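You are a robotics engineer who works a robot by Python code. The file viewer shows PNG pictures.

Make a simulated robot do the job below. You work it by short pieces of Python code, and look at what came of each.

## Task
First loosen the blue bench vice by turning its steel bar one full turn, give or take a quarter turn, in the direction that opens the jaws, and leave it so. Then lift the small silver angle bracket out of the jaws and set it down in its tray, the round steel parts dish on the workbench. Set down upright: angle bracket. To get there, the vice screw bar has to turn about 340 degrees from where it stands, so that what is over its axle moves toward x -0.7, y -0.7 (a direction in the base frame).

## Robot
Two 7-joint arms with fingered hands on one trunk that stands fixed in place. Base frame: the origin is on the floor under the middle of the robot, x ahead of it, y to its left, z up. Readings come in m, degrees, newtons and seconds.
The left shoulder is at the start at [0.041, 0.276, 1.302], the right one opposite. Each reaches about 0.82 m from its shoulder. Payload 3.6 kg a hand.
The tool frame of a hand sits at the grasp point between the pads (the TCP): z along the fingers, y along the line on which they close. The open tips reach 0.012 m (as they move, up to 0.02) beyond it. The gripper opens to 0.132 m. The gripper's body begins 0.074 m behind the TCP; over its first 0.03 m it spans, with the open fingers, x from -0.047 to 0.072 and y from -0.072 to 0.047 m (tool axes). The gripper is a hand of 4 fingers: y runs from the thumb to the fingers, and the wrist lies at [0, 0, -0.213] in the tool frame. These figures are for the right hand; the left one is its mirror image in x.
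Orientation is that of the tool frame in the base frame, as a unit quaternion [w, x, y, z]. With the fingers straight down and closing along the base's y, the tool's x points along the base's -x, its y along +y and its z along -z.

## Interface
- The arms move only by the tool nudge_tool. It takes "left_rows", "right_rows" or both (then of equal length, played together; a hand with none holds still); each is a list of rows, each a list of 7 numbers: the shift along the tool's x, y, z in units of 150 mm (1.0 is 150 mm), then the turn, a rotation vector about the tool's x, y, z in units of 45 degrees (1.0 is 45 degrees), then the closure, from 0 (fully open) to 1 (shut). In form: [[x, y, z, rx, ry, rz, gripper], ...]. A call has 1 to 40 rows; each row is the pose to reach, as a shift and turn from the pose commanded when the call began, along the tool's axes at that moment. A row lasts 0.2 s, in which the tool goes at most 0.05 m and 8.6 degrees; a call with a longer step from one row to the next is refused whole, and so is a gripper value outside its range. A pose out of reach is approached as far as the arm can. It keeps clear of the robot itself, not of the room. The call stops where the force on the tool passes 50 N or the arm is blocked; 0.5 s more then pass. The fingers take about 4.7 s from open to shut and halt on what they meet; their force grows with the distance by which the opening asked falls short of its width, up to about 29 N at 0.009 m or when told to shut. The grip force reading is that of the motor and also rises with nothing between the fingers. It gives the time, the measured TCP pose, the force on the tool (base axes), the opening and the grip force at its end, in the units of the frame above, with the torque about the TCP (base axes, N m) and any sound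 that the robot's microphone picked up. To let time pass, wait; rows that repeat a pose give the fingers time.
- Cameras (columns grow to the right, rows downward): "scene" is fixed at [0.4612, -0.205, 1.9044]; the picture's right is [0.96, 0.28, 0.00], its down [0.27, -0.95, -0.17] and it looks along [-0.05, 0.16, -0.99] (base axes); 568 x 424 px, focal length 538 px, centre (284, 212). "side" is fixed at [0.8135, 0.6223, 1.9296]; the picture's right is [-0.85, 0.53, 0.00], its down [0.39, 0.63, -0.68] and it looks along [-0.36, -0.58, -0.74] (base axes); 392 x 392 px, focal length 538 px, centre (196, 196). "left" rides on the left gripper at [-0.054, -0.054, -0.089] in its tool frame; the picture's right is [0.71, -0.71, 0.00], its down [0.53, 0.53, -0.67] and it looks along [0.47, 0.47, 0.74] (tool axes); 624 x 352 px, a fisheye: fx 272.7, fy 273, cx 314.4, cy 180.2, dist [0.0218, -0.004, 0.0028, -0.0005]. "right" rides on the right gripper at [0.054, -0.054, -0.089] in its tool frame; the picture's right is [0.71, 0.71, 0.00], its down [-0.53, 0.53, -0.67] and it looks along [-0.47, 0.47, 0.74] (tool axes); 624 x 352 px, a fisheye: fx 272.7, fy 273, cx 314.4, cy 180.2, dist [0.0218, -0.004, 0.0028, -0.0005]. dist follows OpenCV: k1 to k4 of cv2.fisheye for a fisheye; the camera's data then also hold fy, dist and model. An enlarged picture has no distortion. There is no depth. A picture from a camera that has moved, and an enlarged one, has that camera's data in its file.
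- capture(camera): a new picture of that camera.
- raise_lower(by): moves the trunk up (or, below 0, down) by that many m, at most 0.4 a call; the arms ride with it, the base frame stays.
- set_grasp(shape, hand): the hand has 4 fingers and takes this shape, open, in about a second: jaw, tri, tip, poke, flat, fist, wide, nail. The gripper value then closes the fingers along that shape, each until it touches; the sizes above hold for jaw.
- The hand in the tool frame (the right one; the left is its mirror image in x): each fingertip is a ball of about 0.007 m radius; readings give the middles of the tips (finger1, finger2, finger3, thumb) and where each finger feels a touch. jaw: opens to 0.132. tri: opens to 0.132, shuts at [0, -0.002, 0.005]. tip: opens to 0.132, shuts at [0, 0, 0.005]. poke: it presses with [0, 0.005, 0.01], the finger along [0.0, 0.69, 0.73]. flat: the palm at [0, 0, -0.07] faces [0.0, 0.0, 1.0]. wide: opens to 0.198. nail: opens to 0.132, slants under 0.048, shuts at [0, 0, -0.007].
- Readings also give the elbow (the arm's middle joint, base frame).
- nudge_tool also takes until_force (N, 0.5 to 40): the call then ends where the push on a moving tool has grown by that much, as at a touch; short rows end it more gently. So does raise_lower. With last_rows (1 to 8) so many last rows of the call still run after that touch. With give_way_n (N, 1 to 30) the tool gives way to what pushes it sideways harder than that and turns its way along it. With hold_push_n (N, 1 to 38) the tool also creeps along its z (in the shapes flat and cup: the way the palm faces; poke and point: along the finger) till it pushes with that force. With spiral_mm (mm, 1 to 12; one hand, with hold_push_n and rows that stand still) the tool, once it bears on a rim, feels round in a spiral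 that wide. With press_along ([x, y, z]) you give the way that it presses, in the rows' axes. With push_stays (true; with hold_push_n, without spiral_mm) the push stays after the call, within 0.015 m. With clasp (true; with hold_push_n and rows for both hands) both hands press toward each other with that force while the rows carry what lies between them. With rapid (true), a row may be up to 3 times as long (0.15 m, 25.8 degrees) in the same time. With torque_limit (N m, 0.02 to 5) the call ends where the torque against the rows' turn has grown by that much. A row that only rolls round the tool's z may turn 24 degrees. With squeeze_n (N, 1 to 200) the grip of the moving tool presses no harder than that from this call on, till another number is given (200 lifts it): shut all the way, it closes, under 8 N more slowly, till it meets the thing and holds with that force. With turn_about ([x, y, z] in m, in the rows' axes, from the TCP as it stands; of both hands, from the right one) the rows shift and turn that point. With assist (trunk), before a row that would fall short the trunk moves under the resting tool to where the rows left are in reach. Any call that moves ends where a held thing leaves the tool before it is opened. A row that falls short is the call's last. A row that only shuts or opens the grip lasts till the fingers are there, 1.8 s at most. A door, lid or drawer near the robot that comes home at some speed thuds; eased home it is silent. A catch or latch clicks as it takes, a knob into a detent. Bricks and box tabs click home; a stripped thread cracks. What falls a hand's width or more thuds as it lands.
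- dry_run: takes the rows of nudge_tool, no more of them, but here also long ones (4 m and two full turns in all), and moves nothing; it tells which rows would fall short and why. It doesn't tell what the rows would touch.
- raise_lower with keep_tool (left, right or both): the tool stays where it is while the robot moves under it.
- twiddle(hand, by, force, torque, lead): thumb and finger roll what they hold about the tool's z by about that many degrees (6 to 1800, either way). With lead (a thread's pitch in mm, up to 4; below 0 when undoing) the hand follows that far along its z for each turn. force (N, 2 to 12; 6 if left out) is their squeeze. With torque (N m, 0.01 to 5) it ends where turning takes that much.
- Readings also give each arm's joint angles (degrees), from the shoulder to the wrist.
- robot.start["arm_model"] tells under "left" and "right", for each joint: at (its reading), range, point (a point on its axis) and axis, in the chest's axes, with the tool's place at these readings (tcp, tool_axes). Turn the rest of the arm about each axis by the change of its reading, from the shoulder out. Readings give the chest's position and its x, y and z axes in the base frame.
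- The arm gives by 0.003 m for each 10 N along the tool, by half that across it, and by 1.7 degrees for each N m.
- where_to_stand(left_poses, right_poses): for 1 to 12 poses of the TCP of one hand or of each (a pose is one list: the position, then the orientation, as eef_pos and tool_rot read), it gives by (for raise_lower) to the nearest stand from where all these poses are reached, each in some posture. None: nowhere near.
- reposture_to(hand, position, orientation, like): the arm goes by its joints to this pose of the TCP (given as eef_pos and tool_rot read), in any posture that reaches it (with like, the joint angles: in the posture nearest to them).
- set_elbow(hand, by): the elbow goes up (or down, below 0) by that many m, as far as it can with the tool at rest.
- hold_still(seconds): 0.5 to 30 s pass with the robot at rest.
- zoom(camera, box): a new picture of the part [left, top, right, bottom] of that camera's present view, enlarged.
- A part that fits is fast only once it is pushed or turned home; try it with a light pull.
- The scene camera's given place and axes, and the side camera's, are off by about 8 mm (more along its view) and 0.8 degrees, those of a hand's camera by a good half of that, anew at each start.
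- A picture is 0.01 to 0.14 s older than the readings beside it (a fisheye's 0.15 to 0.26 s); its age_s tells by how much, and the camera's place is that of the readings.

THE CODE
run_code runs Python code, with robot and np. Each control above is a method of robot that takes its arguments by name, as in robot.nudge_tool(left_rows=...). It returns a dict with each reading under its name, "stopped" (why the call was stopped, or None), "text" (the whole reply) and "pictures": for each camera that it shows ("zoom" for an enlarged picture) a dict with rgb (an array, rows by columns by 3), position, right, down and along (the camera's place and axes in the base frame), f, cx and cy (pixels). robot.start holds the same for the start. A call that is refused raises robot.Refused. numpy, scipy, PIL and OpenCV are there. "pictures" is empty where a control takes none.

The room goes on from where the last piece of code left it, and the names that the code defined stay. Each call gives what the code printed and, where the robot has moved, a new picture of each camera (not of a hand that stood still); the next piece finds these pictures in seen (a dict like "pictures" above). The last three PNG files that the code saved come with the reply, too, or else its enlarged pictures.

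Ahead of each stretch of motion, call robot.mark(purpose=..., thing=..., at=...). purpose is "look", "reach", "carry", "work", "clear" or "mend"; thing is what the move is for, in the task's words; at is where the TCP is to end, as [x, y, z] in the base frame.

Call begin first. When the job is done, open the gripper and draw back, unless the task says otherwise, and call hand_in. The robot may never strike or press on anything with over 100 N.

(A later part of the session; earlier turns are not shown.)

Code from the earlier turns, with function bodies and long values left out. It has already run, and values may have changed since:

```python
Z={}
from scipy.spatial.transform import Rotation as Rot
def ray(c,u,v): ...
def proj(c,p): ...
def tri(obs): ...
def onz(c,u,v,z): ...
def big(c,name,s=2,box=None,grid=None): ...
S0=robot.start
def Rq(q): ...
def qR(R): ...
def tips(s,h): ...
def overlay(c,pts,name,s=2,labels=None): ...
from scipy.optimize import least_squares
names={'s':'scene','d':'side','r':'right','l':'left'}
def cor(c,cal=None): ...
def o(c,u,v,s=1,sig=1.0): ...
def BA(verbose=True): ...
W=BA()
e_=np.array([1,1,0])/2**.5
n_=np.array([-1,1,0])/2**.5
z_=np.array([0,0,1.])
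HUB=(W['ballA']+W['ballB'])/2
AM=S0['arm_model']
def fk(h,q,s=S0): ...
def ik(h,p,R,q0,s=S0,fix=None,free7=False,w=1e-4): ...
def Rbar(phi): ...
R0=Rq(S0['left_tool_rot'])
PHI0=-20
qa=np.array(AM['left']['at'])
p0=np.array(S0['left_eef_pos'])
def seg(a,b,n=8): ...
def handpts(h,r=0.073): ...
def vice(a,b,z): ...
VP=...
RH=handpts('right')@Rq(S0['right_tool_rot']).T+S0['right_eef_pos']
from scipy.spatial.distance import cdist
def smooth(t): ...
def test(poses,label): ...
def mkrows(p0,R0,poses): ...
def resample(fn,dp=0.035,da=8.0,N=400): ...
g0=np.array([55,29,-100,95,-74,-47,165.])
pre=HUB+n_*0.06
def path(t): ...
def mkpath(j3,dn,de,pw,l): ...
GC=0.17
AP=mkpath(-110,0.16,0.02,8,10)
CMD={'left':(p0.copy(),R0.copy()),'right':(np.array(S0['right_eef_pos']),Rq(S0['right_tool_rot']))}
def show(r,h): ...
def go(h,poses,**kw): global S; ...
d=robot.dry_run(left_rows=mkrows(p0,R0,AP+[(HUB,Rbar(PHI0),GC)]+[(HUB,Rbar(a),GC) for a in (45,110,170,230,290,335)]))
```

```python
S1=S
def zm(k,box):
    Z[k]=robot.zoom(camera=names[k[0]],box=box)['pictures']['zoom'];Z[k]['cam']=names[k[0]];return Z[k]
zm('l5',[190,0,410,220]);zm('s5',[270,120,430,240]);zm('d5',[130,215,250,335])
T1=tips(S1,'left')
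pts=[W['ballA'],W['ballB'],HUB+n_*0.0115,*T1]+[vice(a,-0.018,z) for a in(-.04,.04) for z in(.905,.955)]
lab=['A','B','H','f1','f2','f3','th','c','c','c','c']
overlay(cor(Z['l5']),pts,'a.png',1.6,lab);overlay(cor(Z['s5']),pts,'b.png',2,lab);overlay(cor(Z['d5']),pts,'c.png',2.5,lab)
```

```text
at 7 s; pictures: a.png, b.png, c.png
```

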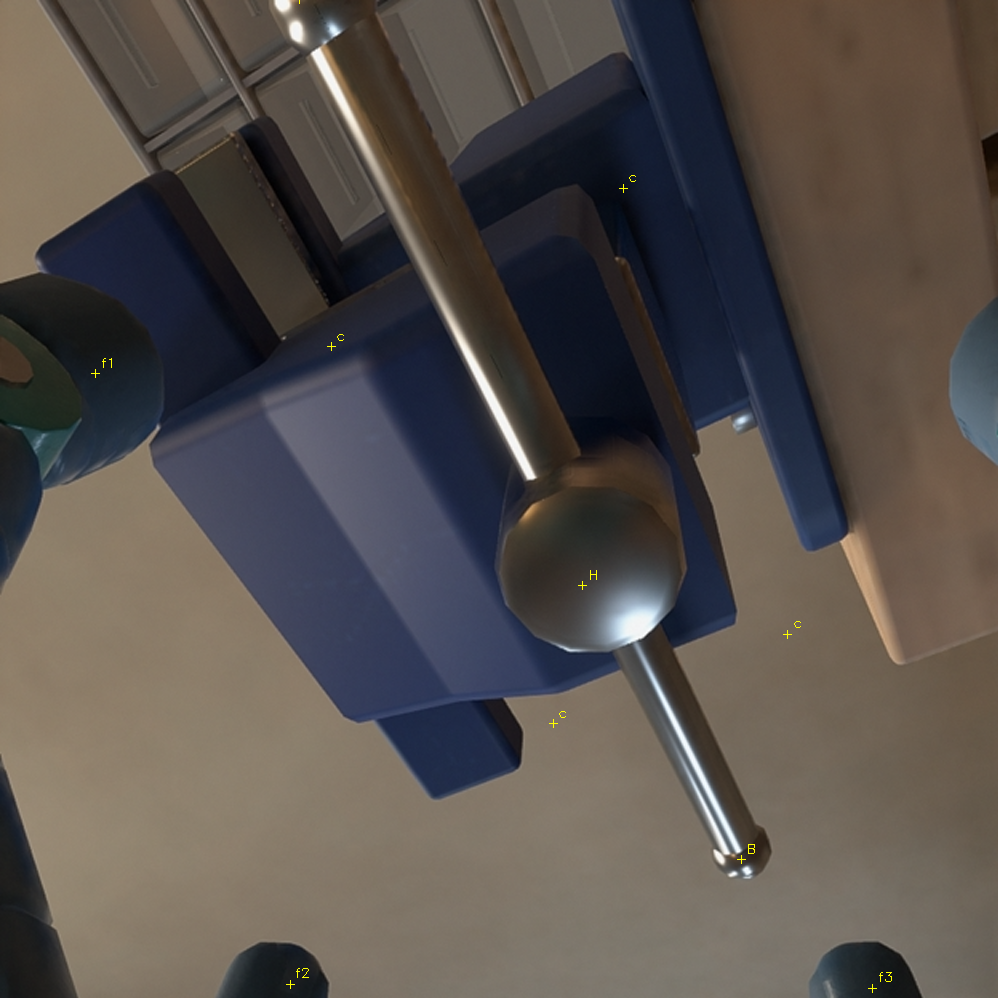

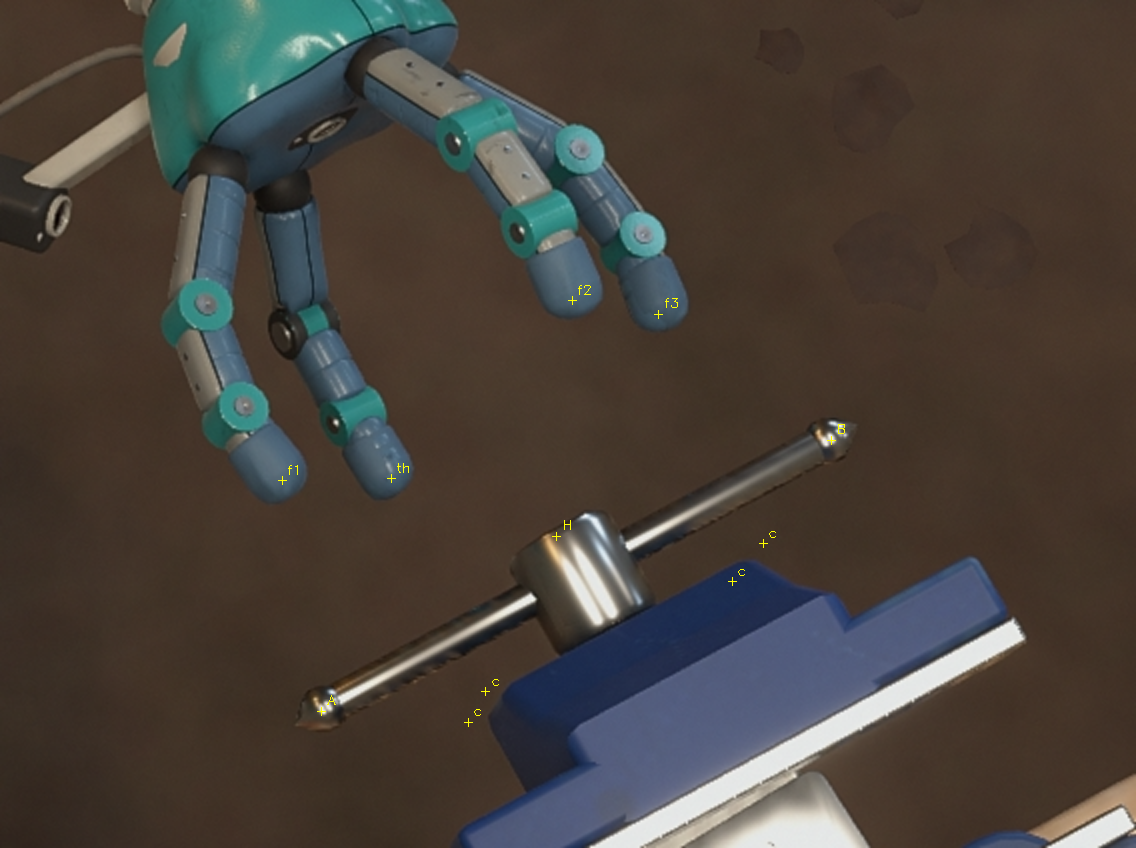

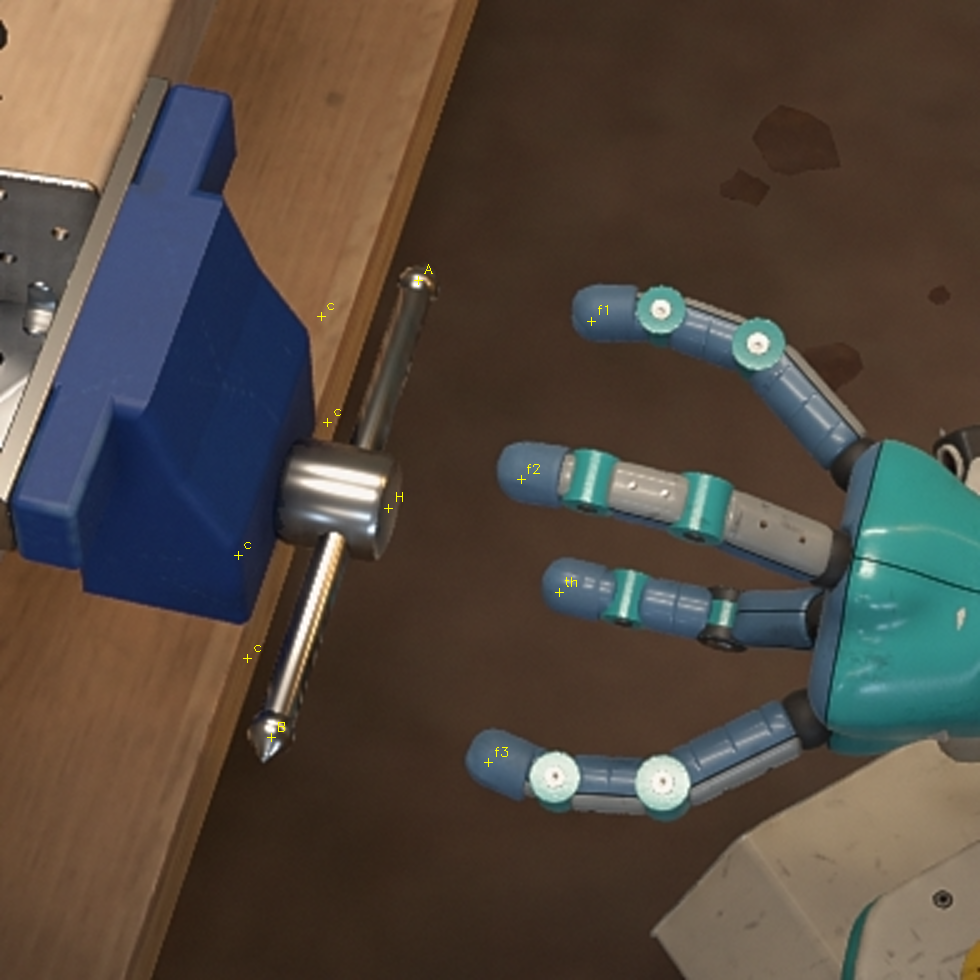

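```python
GC2=0.21;DEP=0.007;PITCH=0.004
def turnpose(a): return (HUB-n_*(DEP-PITCH*max(0,a+12)/360),Rbar(a),GC2)
ins=[(HUB+n_*d,Rbar(PHI0),GC2) for d in (0.048,0.032,0.018,0.006,-0.002,-DEP)]
r=go('left',ins)
if not r['stopped'] and np.linalg.norm(r['left_wrist_force'])<4:
    robot.mark(purpose='work',thing='vice screw bar',at=[float(x) for x in turnpose(330)[0]])
    r=go('left',[turnpose(a) for a in (-17,-14,-11,-8,-5,-2,2,6,11,17,23,30)],torque_limit=3.0)
    zm('s6',[290,160,430,290]);zm('d6',[110,215,230,335])
```

```text
stopped: None t 8.8
   left_eef_pos [0.509, 0.0037, 0.9305]
   left_tool_rot [0.691, 0.597, 0.38, 0.152]
   left_wrist_force [1.1, 0.6, 0.6]
   left_ft_torque [0.01, 0.0, 0.01]
   left_grip_width 0.1022
   left_finger_force 0.1
   left_shape jaw
   left_fingertips [[-0.0577, 0.0003, 0.0052], [-0.0001, 0.0581, 0.0045], [0.0581, -0.0006, 0.0046], [-0.0004, -0.0588, 0.0058]]
   left_joint angles [29.8, 24.4, -63.2, 80.3, -103.4, -19.8, 163.7]
   left_elbow [0.197, 0.373, 1.0282]
   left joints allow a turn about the tool's z of [360.0, -10.0]
   trunk travel left (down, up) [-0.556, 0.12]
   chest position [0.0016, 0.0008, 1.2778]
   chest axes [[1.0, 0.0, -0.0045], [0.0, 1.0, 0.0], [0.0045, 0.0, 1.0]]
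stopped: None t 11.5
   left_eef_pos [0.5104, 0.0056, 0.93]
   left_tool_rot [0.561, 0.701, 0.09, 0.431]
   left_wrist_force [0.7, 0.3, -0.8]
   left_ft_torque [-0.04, 0.04, 0.0]
   left_grip_width 0.1032
   left_finger_force 0.0
   left_shape jaw
   left_fingertips [[-0.0577, 0.0003, 0.0052], [-0.0001, 0.0581, 0.0045], [0.058, -0.0002, 0.0051], [-0.0003, -0.0592, 0.0055]]
   left_touch [None, None, [0.0615, 0.0058, -0.006], None]
   left_joint angles [25.4, 21.6, -55.9, 79.9, -117.6, -14.5, 121.6]
   left_elbow [0.1775, 0.3626, 1.0191]
   left joints allow a turn about the tool's z of [330.0, -60.0]
   trunk travel left (down, up) [-0.556, 0.12]
   chest position [0.0018, 0.0008, 1.2784]
   chest axes [[1.0, 0.0, -0.0045], [0.0, 1.0, 0.0], [0.0045, 0.0, 1.0]]
at 12 s; pictures: scene, left, side, 069_zoom.png, 070_zoom.png
```

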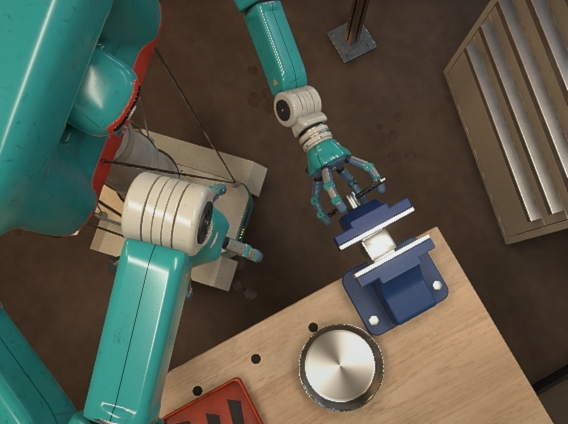

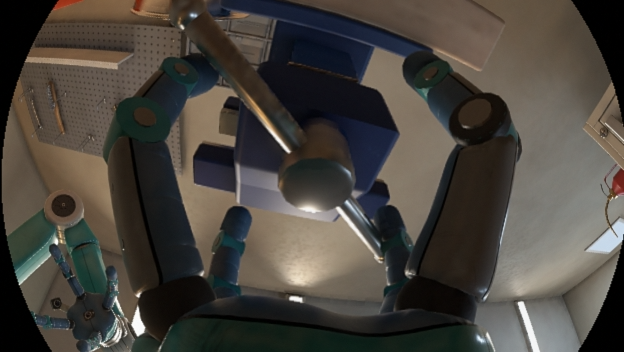

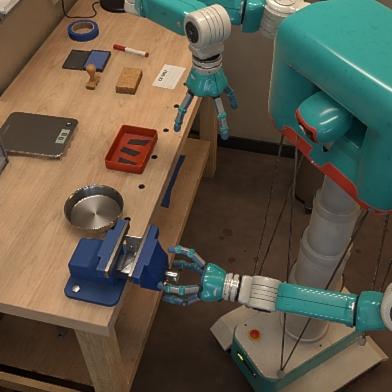

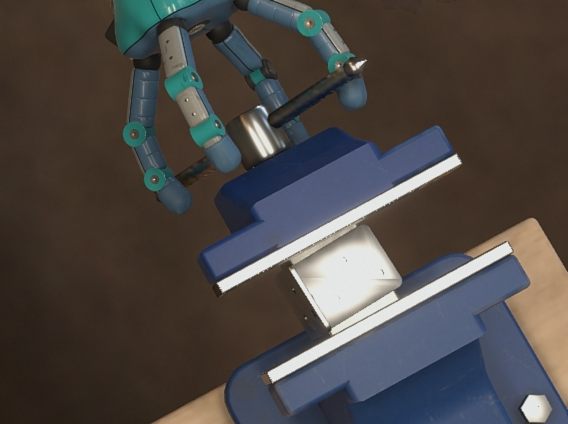

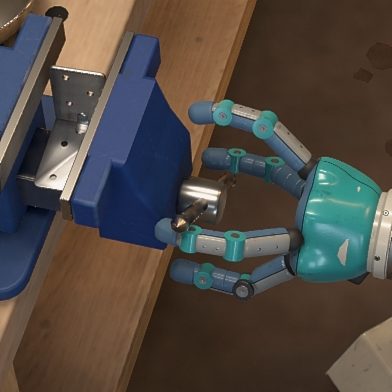

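```python
TP=[turnpose(a) for a in list(np.linspace(30,322,37)[1:])+[327,330]]
d=robot.dry_run(left_rows=mkrows(*CMD['left'],TP+[(HUB+n_*0.09,Rbar(326),0)]));print(d['text'])
if d['text'].startswith('every'):
    r=go('left',TP,torque_limit=1.5)
    zm('s7',[290,160,430,290]);zm('d7',[110,215,230,335]);zm('r7',[190,120,330,260])
```

```text
every row is in reach
left fingertips at the last pose, as now bent (base frame): [[0.411, 0.036, 0.963], [0.468, 0.093, 0.979], [0.479, 0.104, 0.898], [0.423, 0.046, 0.882]]
stopped: None t 19.6
   left_eef_pos [0.5077, 0.007, 0.9297]
   left_tool_rot [0.702, 0.56, 0.431, 0.09]
   left_wrist_force [-0.4, -0.7, -1.6]
   left_ft_torque [-0.07, 0.09, 0.06]
   left_grip_width 0.1053
   left_finger_force 0.0
   left_shape jaw
   left_fingertips [[-0.0587, -0.0008, 0.0059], [-0.0001, 0.0581, 0.0045], [0.059, 0.0008, 0.0063], [-0.0003, -0.0592, 0.0055]]
   left_touch [None, None, [0.061, 0.0054, -0.0069], None]
   left_joint angles [19.4, 17.4, -46.3, 80.7, -153.4, -8.5, -150.4]
   left_elbow [0.1465, 0.3447, 1.0001]
   left joints allow a turn about the tool's z of [30.0, -360.0]
   trunk travel left (down, up) [-0.556, 0.12]
   chest position [0.0017, 0.0008, 1.2778]
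   chest axes [[1.0, 0.0, -0.0045], [0.0, 1.0, 0.0], [0.0045, 0.0, 1.0]]
at 20 s; pictures: scene, left, side, 074_zoom.png, 075_zoom.png, 076_zoom.png
```

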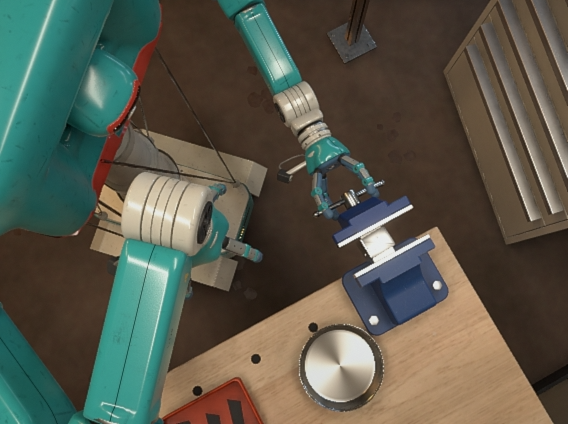

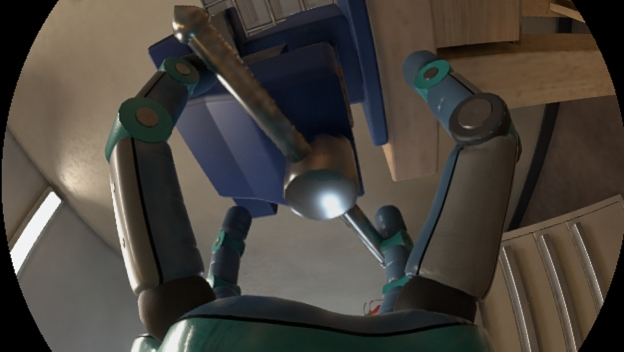

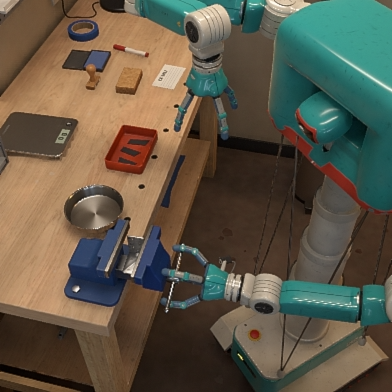

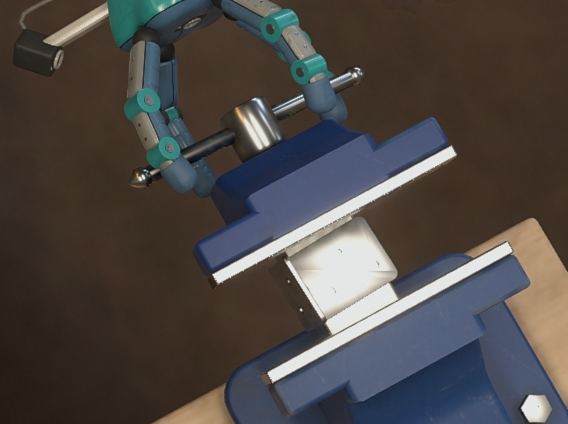

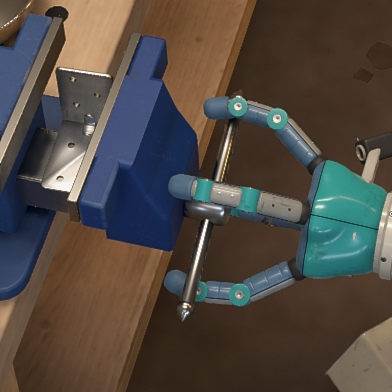

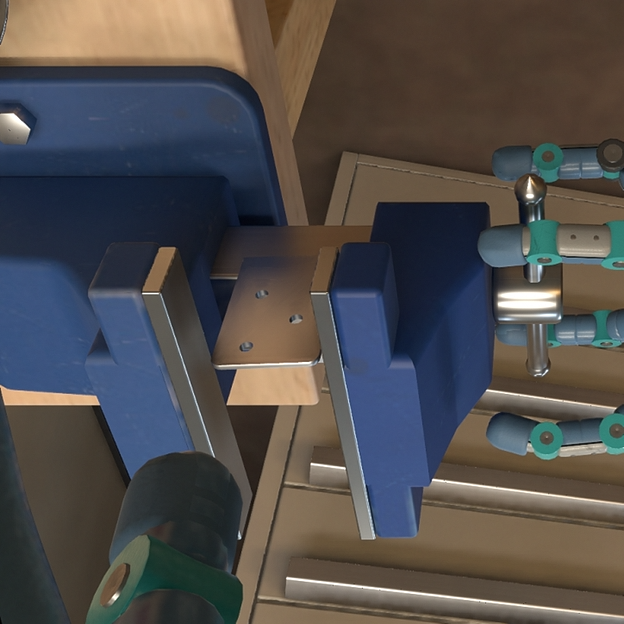

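```python
def T3(*obs): return tri([(cor(Z[k]),u,v) for k,u,v in obs])
A2=T3(('s7',141,178),('r7',531,190));B2=T3(('s7',356,75),('d7',185,311),('r7',539,367))
print(A2,B2);dd=B2[0]-A2[0];print('bar turned',360+np.degrees(np.arctan2(dd[2],dd@e_))+0.88,np.linalg.norm(dd),((A2[0]+B2[0])/2-HUB)@n_)
zm('s8',[345,215,415,280]);zm('d8',[100,222,160,282]);zm('r8',[220,160,275,215])
big(Z['s8'],'a.png',2);big(Z['d8'],'b.png',2.5);big(Z['r8'],'c.png',1.5)
def Rdown(yaw):
    return Rot.from_euler('z',yaw,degrees=True).as_matrix()@np.diag([-1.,1,-1])
BR=W['brtop']+n_*0.0055
for yaw in (-45,135):
  for j3 in (-40,-55,-70,-85):
    q,err=ik('right',BR-z_*0.012,Rdown(yaw),np.array(AM['right']['at']),fix=(2,j3));print(yaw,q.round(0),round(err,4),fk('right',q)[2][3])
print(robot.where_to_stand(right_poses=[list(map(float,BR-z_*0.012))+qR(Rdown(-45)),list(map(float,BR+z_*0.07))+qR(Rdown(-45)),[0.555,-0.29,0.94]+qR(Rdown(-45))])['text'])
```

```text
(array([ 0.4505, -0.0361,  0.9524]), [0.0003, 0.0003]) (array([0.5521, 0.0664, 0.9058]), [0.0001, 0.0001, 0.0])
bar turned 342.97725680005584 0.1516478694059456 0.005813576817573603
-45 [  65.   11.  -40.   58.   49. -101.   -0.] 0.0 [ 0.3269 -0.2601  1.1682]
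-45 [ 71.  16. -55.  58.  65. -94.   4.] 0.0 [ 0.3388 -0.2766  1.1986]
-45 [ 77.  20. -70.  58.  79. -85.   7.] 0.0 [ 0.3476 -0.2835  1.2328]
-45 [ 84.  22. -85.  59.  93. -77.   8.] 0.0 [ 0.3528 -0.2808  1.2678]
135 [  63.   13.  -42.   67.   51. -103. -172.] 0.2648 [ 0.3233 -0.2766  1.1589]
135 [  70.   18.  -55.   62.   65.  -94. -172.] 0.104 [ 0.3377 -0.285   1.1956]
135 [  77.   20.  -70.   60.   79.  -85. -172.] 0.0252 [ 0.3475 -0.2858  1.2326]
135 [  84.   22.  -85.   59.   93.  -77. -172.] 0.009 [ 0.3528 -0.2815  1.2679]
by: -0.1
at 20 s; pictures: scene, side, a.png, b.png, c.png
```

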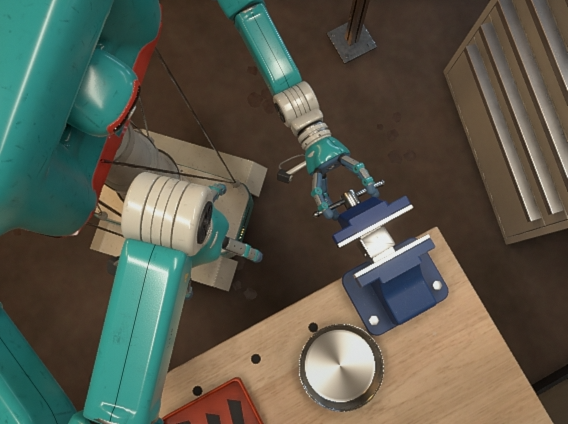

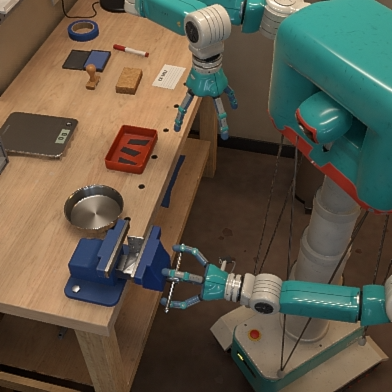

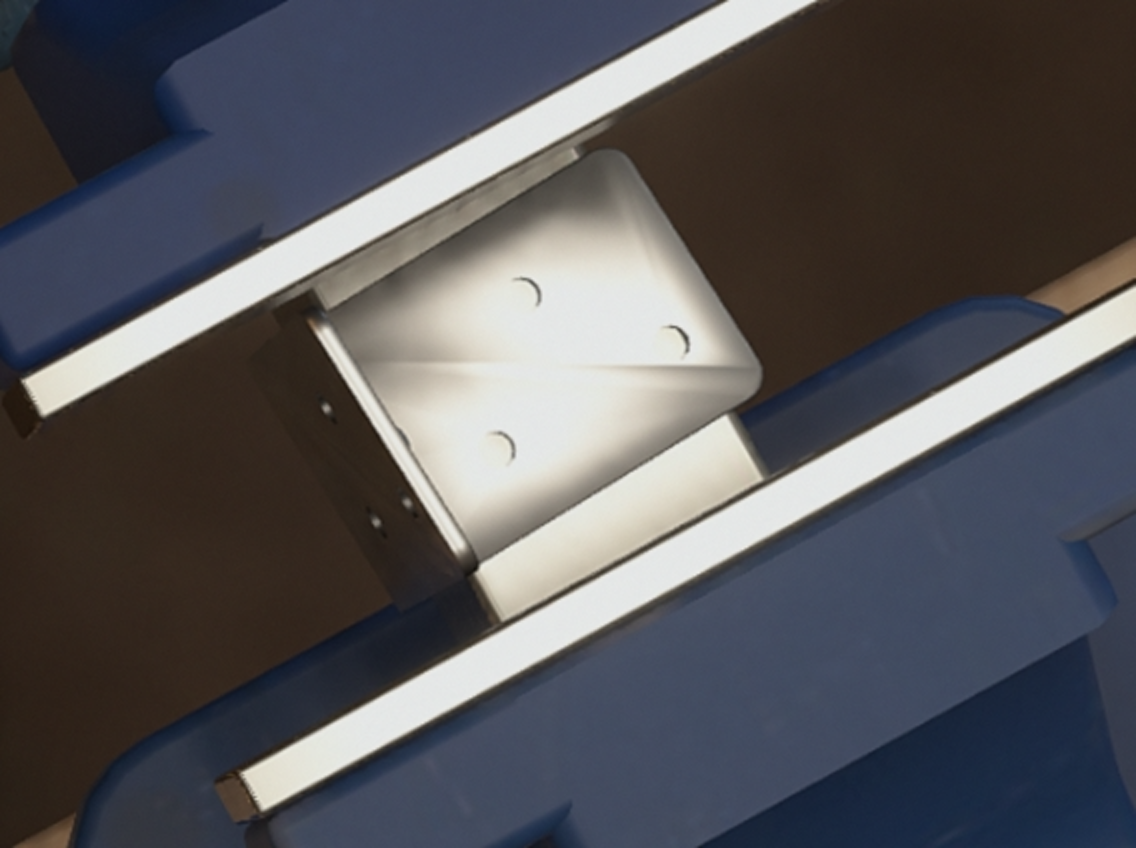

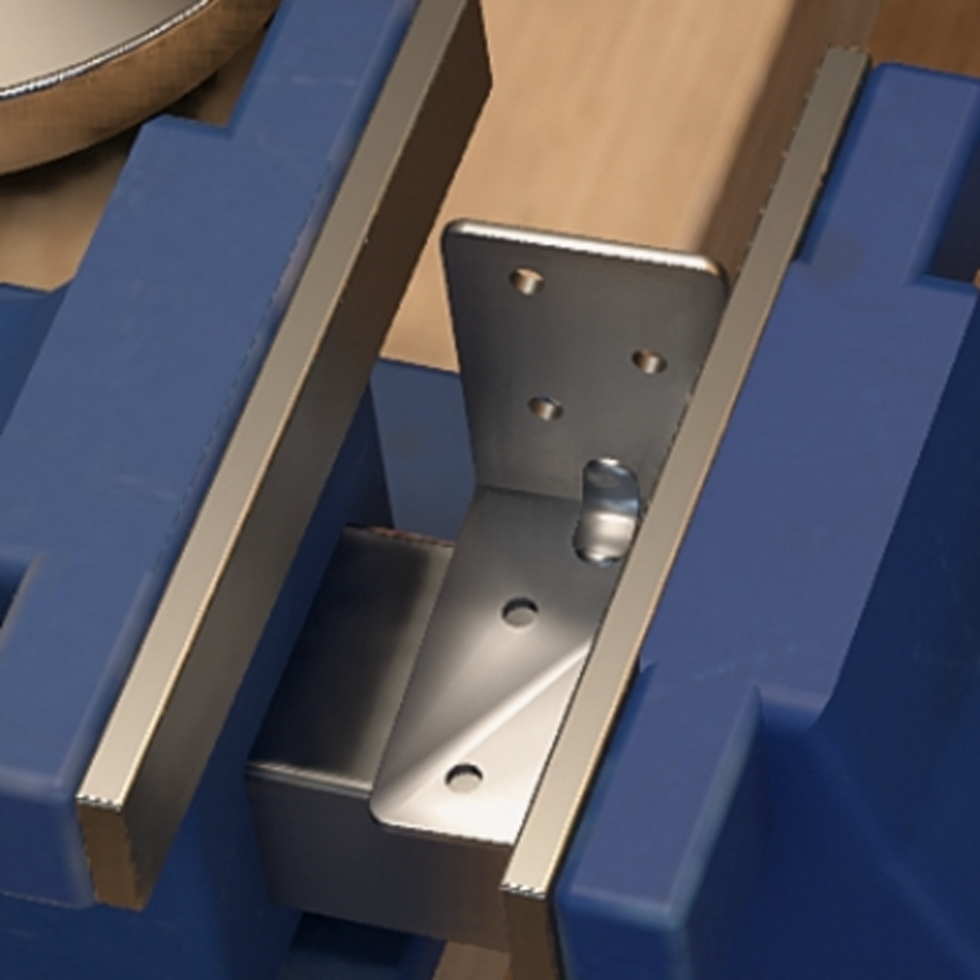

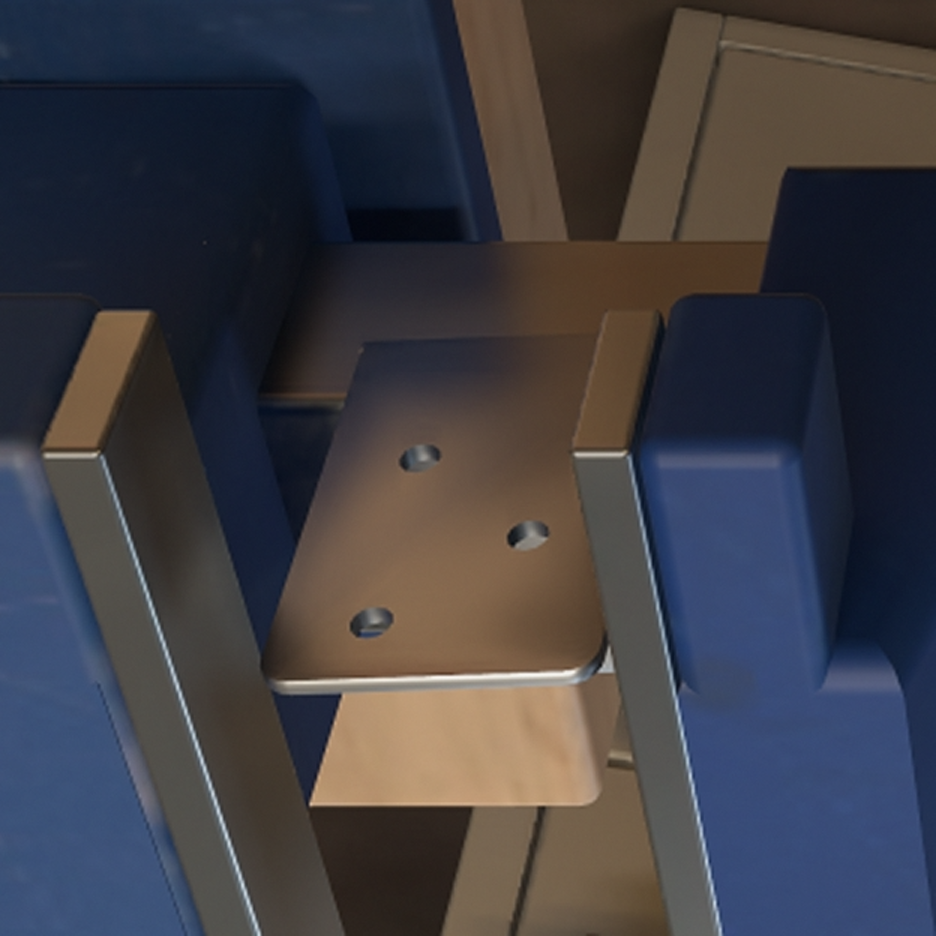

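```python
robot.mark(purpose='clear',thing='vice screw bar',at=[float(x) for x in HUB+n_*0.15])
r=go('left',[(HUB+n_*d,Rbar(a),g) for d,a,g in [(0.0,326,GC2),(0.012,324,GC2),(0.035,324,0.19),(0.07,324,0.15),(0.105,324,0.10),(0.135,324,0.05),(0.15,324,0.0)]])
sc={'s8':2,'d8':2.5,'r8':1.5}
def T4(*obs): return tri([(cor(Z[k]),u/sc[k],v/sc[k]) for k,u,v in obs])
BT=T4(('s8',392,440),('d8',586,243),('r8',430,681));print('top mid',BT)
c1=onz(cor(Z['s8']),312/2,313/2,BT[0][2]);c2=onz(cor(Z['s8']),469/2,563/2,BT[0][2]);print(c1,c2,np.degrees(np.arctan2(*(c1-c2)[[1,0]])),np.linalg.norm(c1-c2))
print('holes',T4(('s8',498,448),('d8',520,612)),T4(('s8',672,343),('d8',464,777)))
print('bottom corner',T4(('s8',400,610),('r8',364,343)))
print('far corner',T4(('s8',762,385),('d8',372,820)))
print('slide corner',T4(('s8',737,411),('d8',375,790)))
print('jaw n',(W['fixA']-BT[0])@n_,(W['movA']-BT[0])@n_+0.0058)
# dish rim
cs,cd=cor(Z['s3']),cor(Z['d3'])
rimobs=[(cs,483/2,618/2),(cs,828/2,618/2),(cs,655/2,442/2),(cs,655/2,797/2),(cd,176/2.5,358/2.5),(cd,483/2.5,325/2.5),(cd,340/2.5,231/2.5),(cd,320/2.5,461/2.5)]
f=lambda x:[np.linalg.norm(onz(c,u,v,x[2])[:2]-x[:2])-x[3] for c,u,v in rimobs]
print('rim',least_squares(f,[.57,-.28,.93,.08]).x,'floor',W['dish'],np.linalg.norm(onz(cs,509/2,609/2,W['dish'][2])-W['dish']))
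```

```text
stopped: None t 21.5
   left_eef_pos [0.3997, 0.1157, 0.9303]
   left_tool_rot [0.704, 0.539, 0.459, 0.055]
   left_wrist_force [0.0, 0.2, 0.4]
   left_ft_torque [-0.01, -0.01, -0.05]
   left_grip_width 0.1317
   left_finger_force 0.0
   left_shape jaw
   left_fingertips [[-0.0733, -0.0002, 0.0066], [-0.0001, 0.0729, 0.0051], [0.073, 0.0, 0.0047], [-0.0002, -0.0727, 0.0058]]
   left_joint angles [1.0, 37.3, -45.2, 104.1, -150.5, -12.4, -147.0]
   left_elbow [0.0464, 0.4567, 1.0167]
   left joints allow a turn about the tool's z of [30.0, -350.0]
   trunk travel left (down, up) [-0.556, 0.12]
   chest position [0.0016, 0.0008, 1.2778]
   chest axes [[1.0, 0.0, -0.0044], [0.0, 1.0, 0.0], [0.0044, 0.0, 1.0]]
top mid (array([ 0.5462, -0.0756,  1.0037]), [0.0004, 0.0003, 0.0002])
[ 0.5324 -0.0631  1.0037] [ 0.56   -0.0881  1.0037] 137.85023062510734 0.03725167783606709
holes (array([ 0.5666, -0.0647,  0.9474]), [0.0, 0.0]) (array([ 0.5854, -0.0441,  0.9474]), [0.0001, 0.0001])
bottom corner (array([ 0.5601, -0.0895,  0.9451]), [0.0001, 0.0001])
far corner (array([ 0.5988, -0.0457,  0.9453]), [0.0002, 0.0002])
slide corner (array([ 0.5963, -0.05  ,  0.9452]), [0.0003, 0.0003])
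jaw n -0.02752234486995152 0.02285380254589949
rim [ 0.5686 -0.2769  0.9235  0.0741] floor [ 0.5686 -0.2766  0.895 ] 0.06199700588966922
at 22 s; pictures: scene, left, side
```

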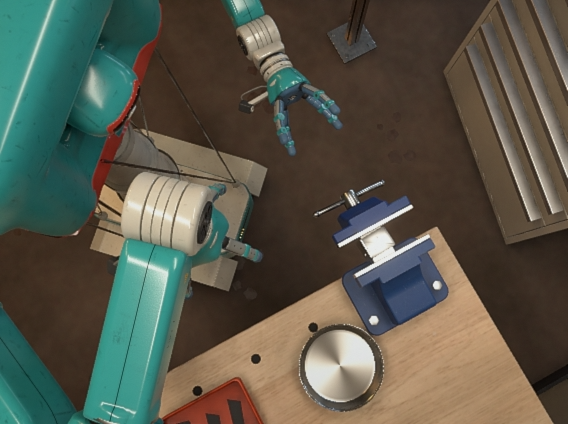

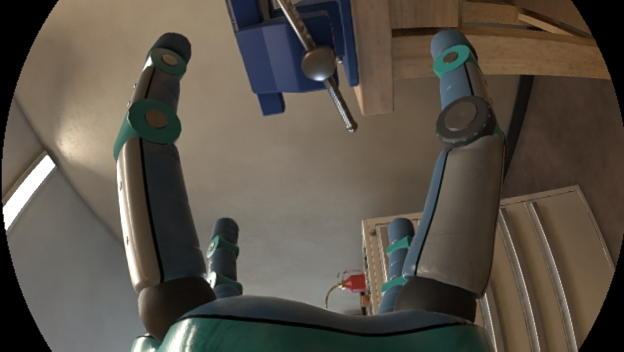

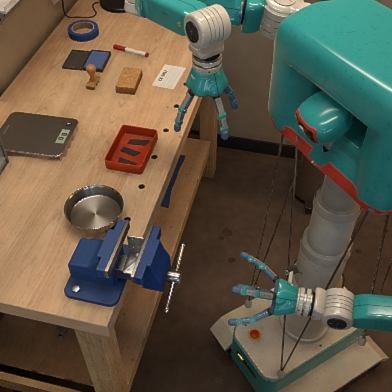

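```python
from scipy.interpolate import BPoly
from scipy.spatial.transform import Slerp
def bez(P_):
    b=BPoly(np.array(P_)[:,None,:],[0,1]);return lambda t:b(t)
def slerp(Ra,Rb,t): return Ra@Rot.from_rotvec(Rot.from_matrix(Ra.T@Rb).as_rotvec()*t).as_matrix()
YAW=-42.1;RG=Rdown(YAW);eb=RG[:,1]
G=BT[0]-z_*0.010
D=np.array([0.5686,-0.2767,0.895+0.049])-eb*0.027
pr,Rr=CMD['right']
above=G+z_*0.045
b=bez([pr,pr+(above-pr)*0.45+z_*0.02,above+z_*0.07,above])
N=18
APR=[(b(smooth(t)),slerp(Rr,RG,smooth(min(1,t*1.15))),0.74*t) for t in np.linspace(0,1,N+1)[1:]]
d=robot.dry_run(right_rows=mkrows(pr,Rr,APR+[(G,RG,.74),(G+z_*0.09,RG,1),(D+z_*0.13,RG,1),(D-z_*0.01,RG,1),(D+z_*0.15,RG,1)]));print(d['text'])
if d['text'].startswith('every'):
    robot.mark(purpose='reach',thing='angle bracket',at=[float(x) for x in G])
    r=robot.set_grasp(shape='tip',hand='right');show(r,'right')
    r=go('right',APR)
```

```text
every row is in reach
right fingertips at the last pose, as now bent (base frame): [[0.496, -0.249, 1.091], [0.598, -0.244, 1.091], [0.603, -0.346, 1.091], [0.501, -0.352, 1.091]]
stopped: None t 22.4
   right_eef_pos [0.318, -0.1553, 1.1912]
   right_tool_rot [-0.001, -0.001, 1.0, 0.0]
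   right_wrist_force [-0.9, 0.4, -0.3]
   right_ft_torque [0.03, 0.02, 0.01]
   right_grip_width 0.1317
   right_finger_force 0.0
   right_shape tip
   right_fingertips [[0.0963, 0.0001, -0.0094], [0.0001, 0.0724, 0.0054], [-0.0957, 0.0008, -0.0092], [0.0008, -0.0722, 0.0052]]
   right_joint angles [86.1, 54.2, -55.0, 127.0, 107.2, -100.4, 3.0]
   right_elbow [0.3051, -0.4398, 1.3456]
   trunk travel left (down, up) [-0.556, 0.12]
   chest position [0.0015, 0.0008, 1.2778]
   chest axes [[1.0, 0.0, -0.0044], [0.0, 1.0, 0.0], [0.0044, 0.0, 1.0]]
stopped: None t 27.0
   right_eef_pos [0.5455, -0.0761, 1.0395]
   right_tool_rot [-0.001, 0.358, 0.934, 0.001]
   right_wrist_force [0.1, 0.1, -0.4]
   right_ft_torque [-0.01, -0.02, -0.01]
   right_grip_width 0.0324
   right_finger_force 0.1
   right_shape tip
   right_fingertips [[0.0963, 0.0001, -0.0094], [-0.0003, 0.0227, 0.0042], [-0.0957, 0.0008, -0.0092], [-0.0001, -0.0244, 0.0052]]
   right_joint angles [82.1, 23.3, -70.7, 62.2, 84.2, -88.3, 6.0]
   right_elbow [0.3529, -0.2973, 1.2659]
   right joints allow a turn about the tool's z of [170.0, -170.0]
   trunk travel left (down, up) [-0.556, 0.12]
   chest position [0.002, 0.0002, 1.2809]
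   chest axes [[1.0, 0.0, -0.0044], [0.0, 1.0, 0.0], [0.0044, 0.0, 1.0]]
at 27 s; pictures: scene, right, side
```

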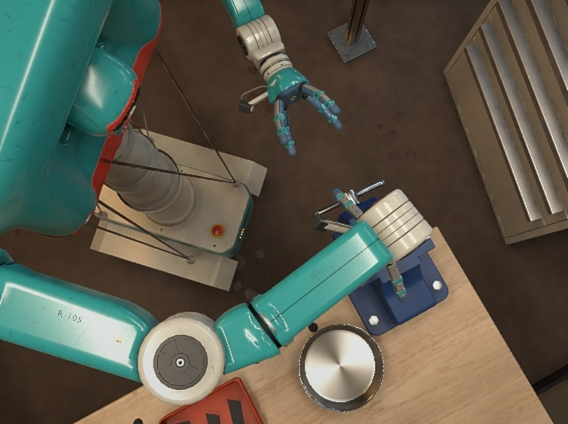

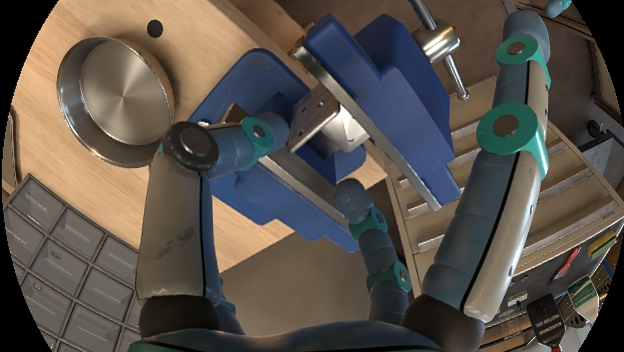

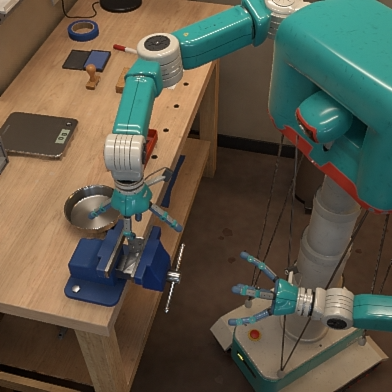

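```python
S2=S;zm('r9',[225,50,415,240]);zm('d9',[80,185,190,295])
T2=tips(S2,'right');nb=np.cross(z_,eb)
pts=[BT[0],BT[0]+nb*0.02,BT[0]-nb*0.02,T2[1],T2[3],T2[1]-z_*0.045,T2[3]-z_*0.045,T2[0],T2[2],W['movA']+n_*0.0058]
lab=['m','c','c','f2','th','f2v','thv','f1','f3','mA']
overlay(cor(Z['r9']),pts,'a.png',1.6,lab);overlay(cor(Z['d9']),pts,'b.png',2.5,lab)
```

```text
at 27 s; pictures: a.png, b.png
```

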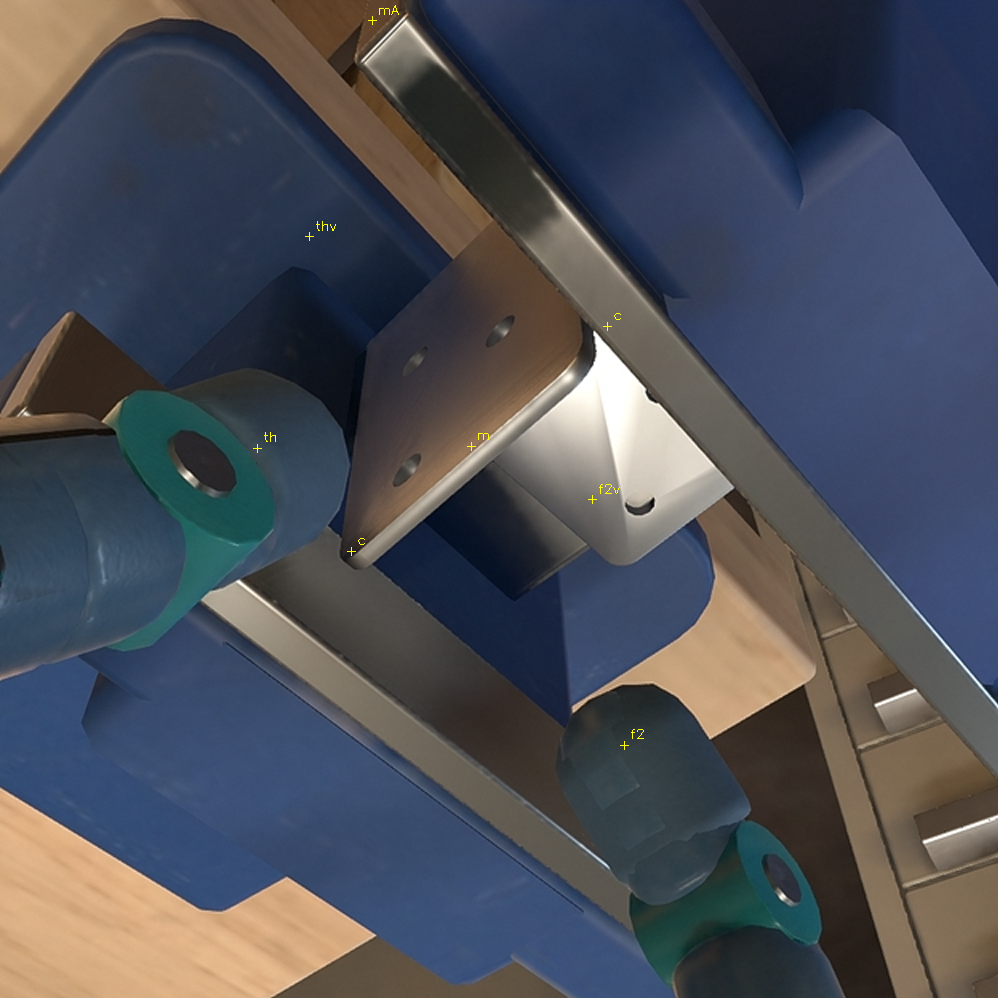

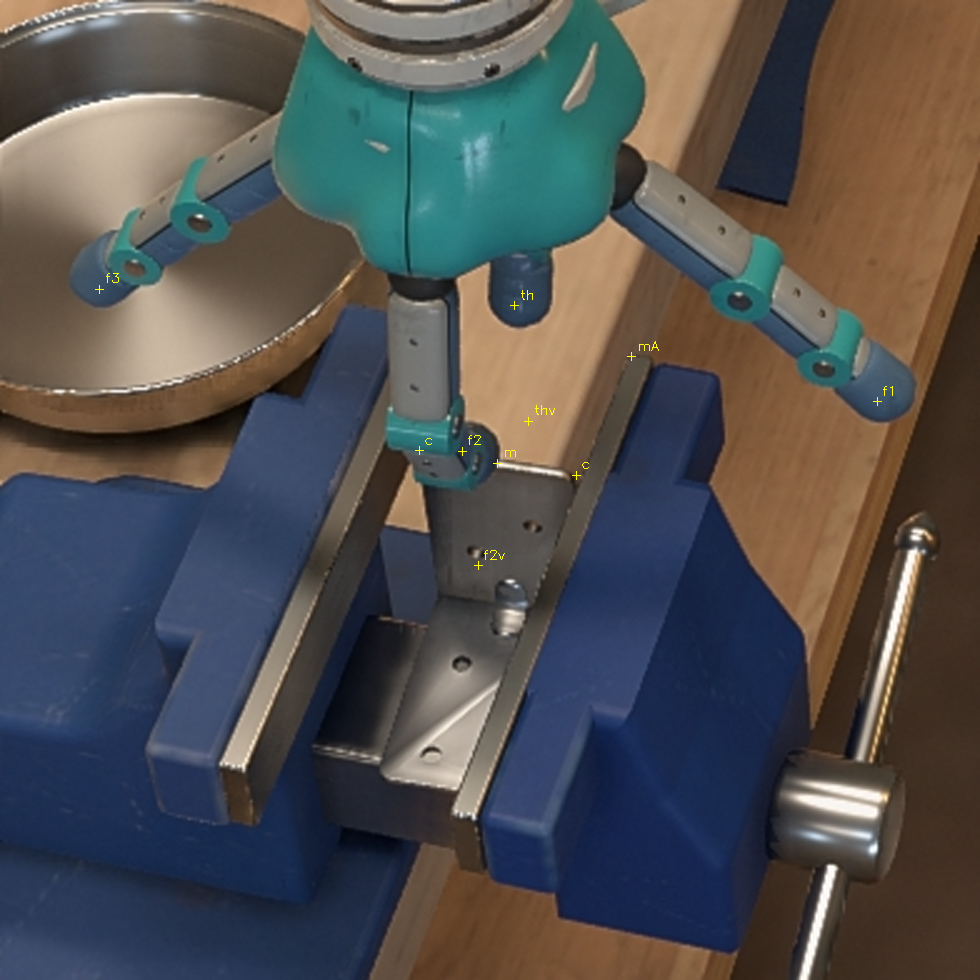

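```python
G=G+eb*0.0022-z_*0.001
r=go('right',[(G+z_*dz,RG,g) for dz,g in [(0.038,.76),(0.026,.78),(0.014,.80),(0.005,.82),(0,.85)]])
if not r['stopped'] and np.linalg.norm(r['right_wrist_force'])<3:
    r=go('right',[(G,RG,1.0)],squeeze_n=20)
zm('r10',[225,50,415,240]);zm('d10',[90,205,180,295]);
```

```text
stopped: None t 28.5
   right_eef_pos [0.5464, -0.074, 0.9942]
   right_tool_rot [-0.001, 0.358, 0.934, 0.001]
   right_wrist_force [-1.0, 0.9, -0.2]
   right_ft_torque [0.05, -0.01, 0.02]
   right_grip_width 0.0188
   right_finger_force 0.0
   right_shape tip
   right_fingertips [[0.0914, 0.0001, -0.0064], [0.0006, 0.0111, 0.0028], [-0.0925, 0.0004, -0.0062], [0.0003, -0.014, 0.0039]]
   right_joint angles [78.5, 20.4, -72.1, 58.5, 81.4, -84.5, 4.4]
   right_elbow [0.3472, -0.2836, 1.2393]
   right joints allow a turn about the tool's z of [170.0, -170.0]
   trunk travel left (down, up) [-0.556, 0.12]
   chest position [0.0021, 0.0003, 1.2809]
   chest axes [[1.0, 0.0, -0.0044], [0.0, 1.0, -0.0001], [0.0044, 0.0001, 1.0]]
stopped: None t 29.8
   right_eef_pos [0.5466, -0.0743, 0.9945]
   right_tool_rot [-0.001, 0.358, 0.934, 0.001]
   right_wrist_force [0.1, 0.6, 0.6]
   right_mean force [0.07, -0.15, 0.12]
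   right_ft_torque [0.02, -0.01, -0.01]
   right_grip_width 0.0001
   right_finger_force 20.3
   right_shape tip
   right_fingertips [[0.0913, -0.0003, -0.005], [0.0001, 0.0039, 0.0053], [-0.0914, 0.0005, -0.0047], [0.0001, -0.0063, 0.0047]]
   right_touch [None, [0.0004, 0.0003, 0.0048], None, [0.0003, -0.0019, 0.0052]]
   right_joint angles [78.6, 20.4, -72.1, 58.6, 81.4, -84.5, 4.5]
   right_elbow [0.3494, -0.2831, 1.2456]
   right joints allow a turn about the tool's z of [170.0, -170.0]
   trunk travel left (down, up) [-0.556, 0.12]
   chest position [0.0022, 0.0002, 1.2809]
   chest axes [[1.0, 0.0, -0.0045], [0.0, 1.0, 0.0], [0.0045, 0.0, 1.0]]
at 30 s; pictures: scene, right, side, 093_zoom.png, 094_zoom.png
```

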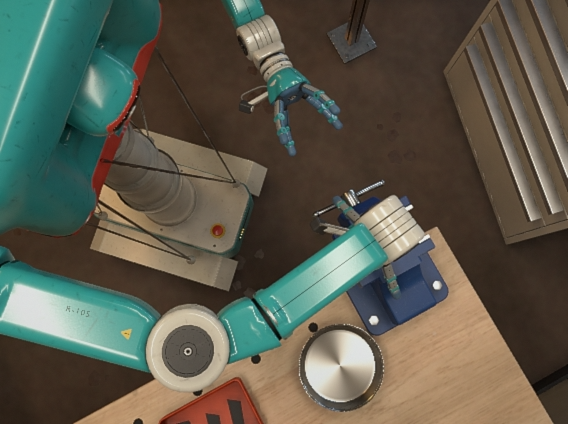

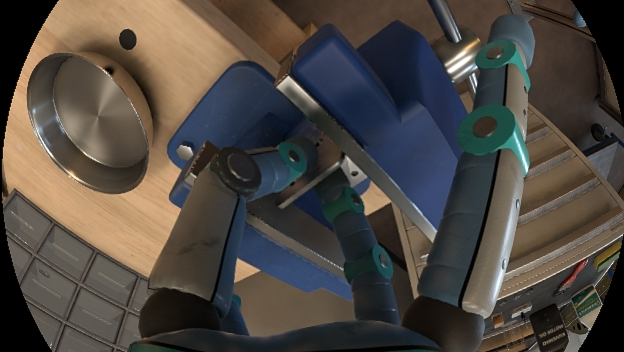

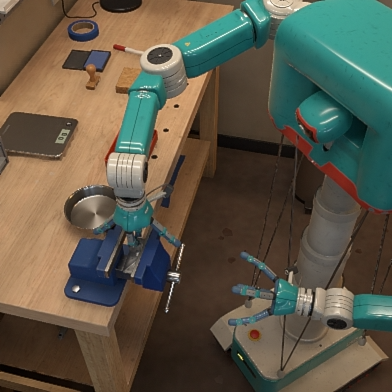

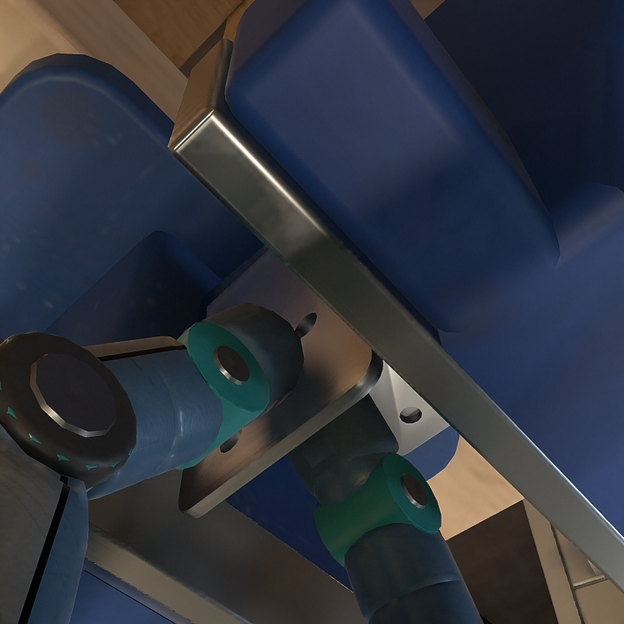

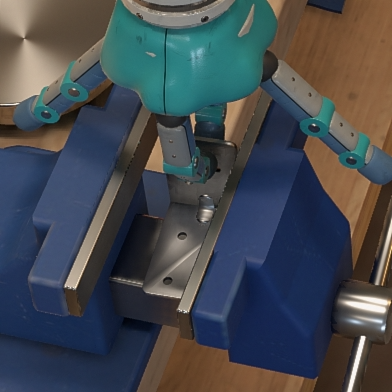

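```python
robot.mark(purpose='carry',thing='angle bracket',at=[float(x) for x in D])
r=go('right',[(G+z_*dz-n_*dn,RG,1.0) for dz,dn in [(0.003,0.001),(0.009,0.0025),(0.018,0.003),(0.03,0.003),(0.044,0.003),(0.059,0.003),(0.073,0.003),(0.084,0.003),(0.09,0.003)]])
zm('r11',[225,50,415,240]);zm('d11',[70,180,180,290]);
```

```text
stopped: None t 32.1
   right_eef_pos [0.5489, -0.0769, 1.085]
   right_tool_rot [-0.001, 0.358, 0.934, 0.0]
   right_wrist_force [0.1, -0.5, -0.4]
   right_ft_torque [-0.04, 0.02, 0.0]
   right_grip_width 0.0006
   right_finger_force 20.1
   right_shape tip
   right_fingertips [[0.0852, 0.0002, 0.0005], [-0.0003, 0.0043, 0.0036], [-0.0849, 0.0004, 0.0002], [0.0002, -0.0057, 0.0041]]
   right_touch [None, [0.0, -0.0002, 0.0038], None, [-0.001, -0.0019, 0.0043]]
   right_joint angles [86.5, 24.4, -69.4, 61.8, 87.3, -92.0, 5.7]
   right_elbow [0.3538, -0.2897, 1.2916]
   right joints allow a turn about the tool's z of [170.0, -170.0]
   trunk travel left (down, up) [-0.556, 0.12]
   chest position [0.0016, -0.0001, 1.2774]
   chest axes [[1.0, 0.0, -0.0046], [0.0, 1.0, 0.0], [0.0046, 0.0, 1.0]]
at 32 s; pictures: scene, right, side, 097_zoom.png, 098_zoom.png
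```

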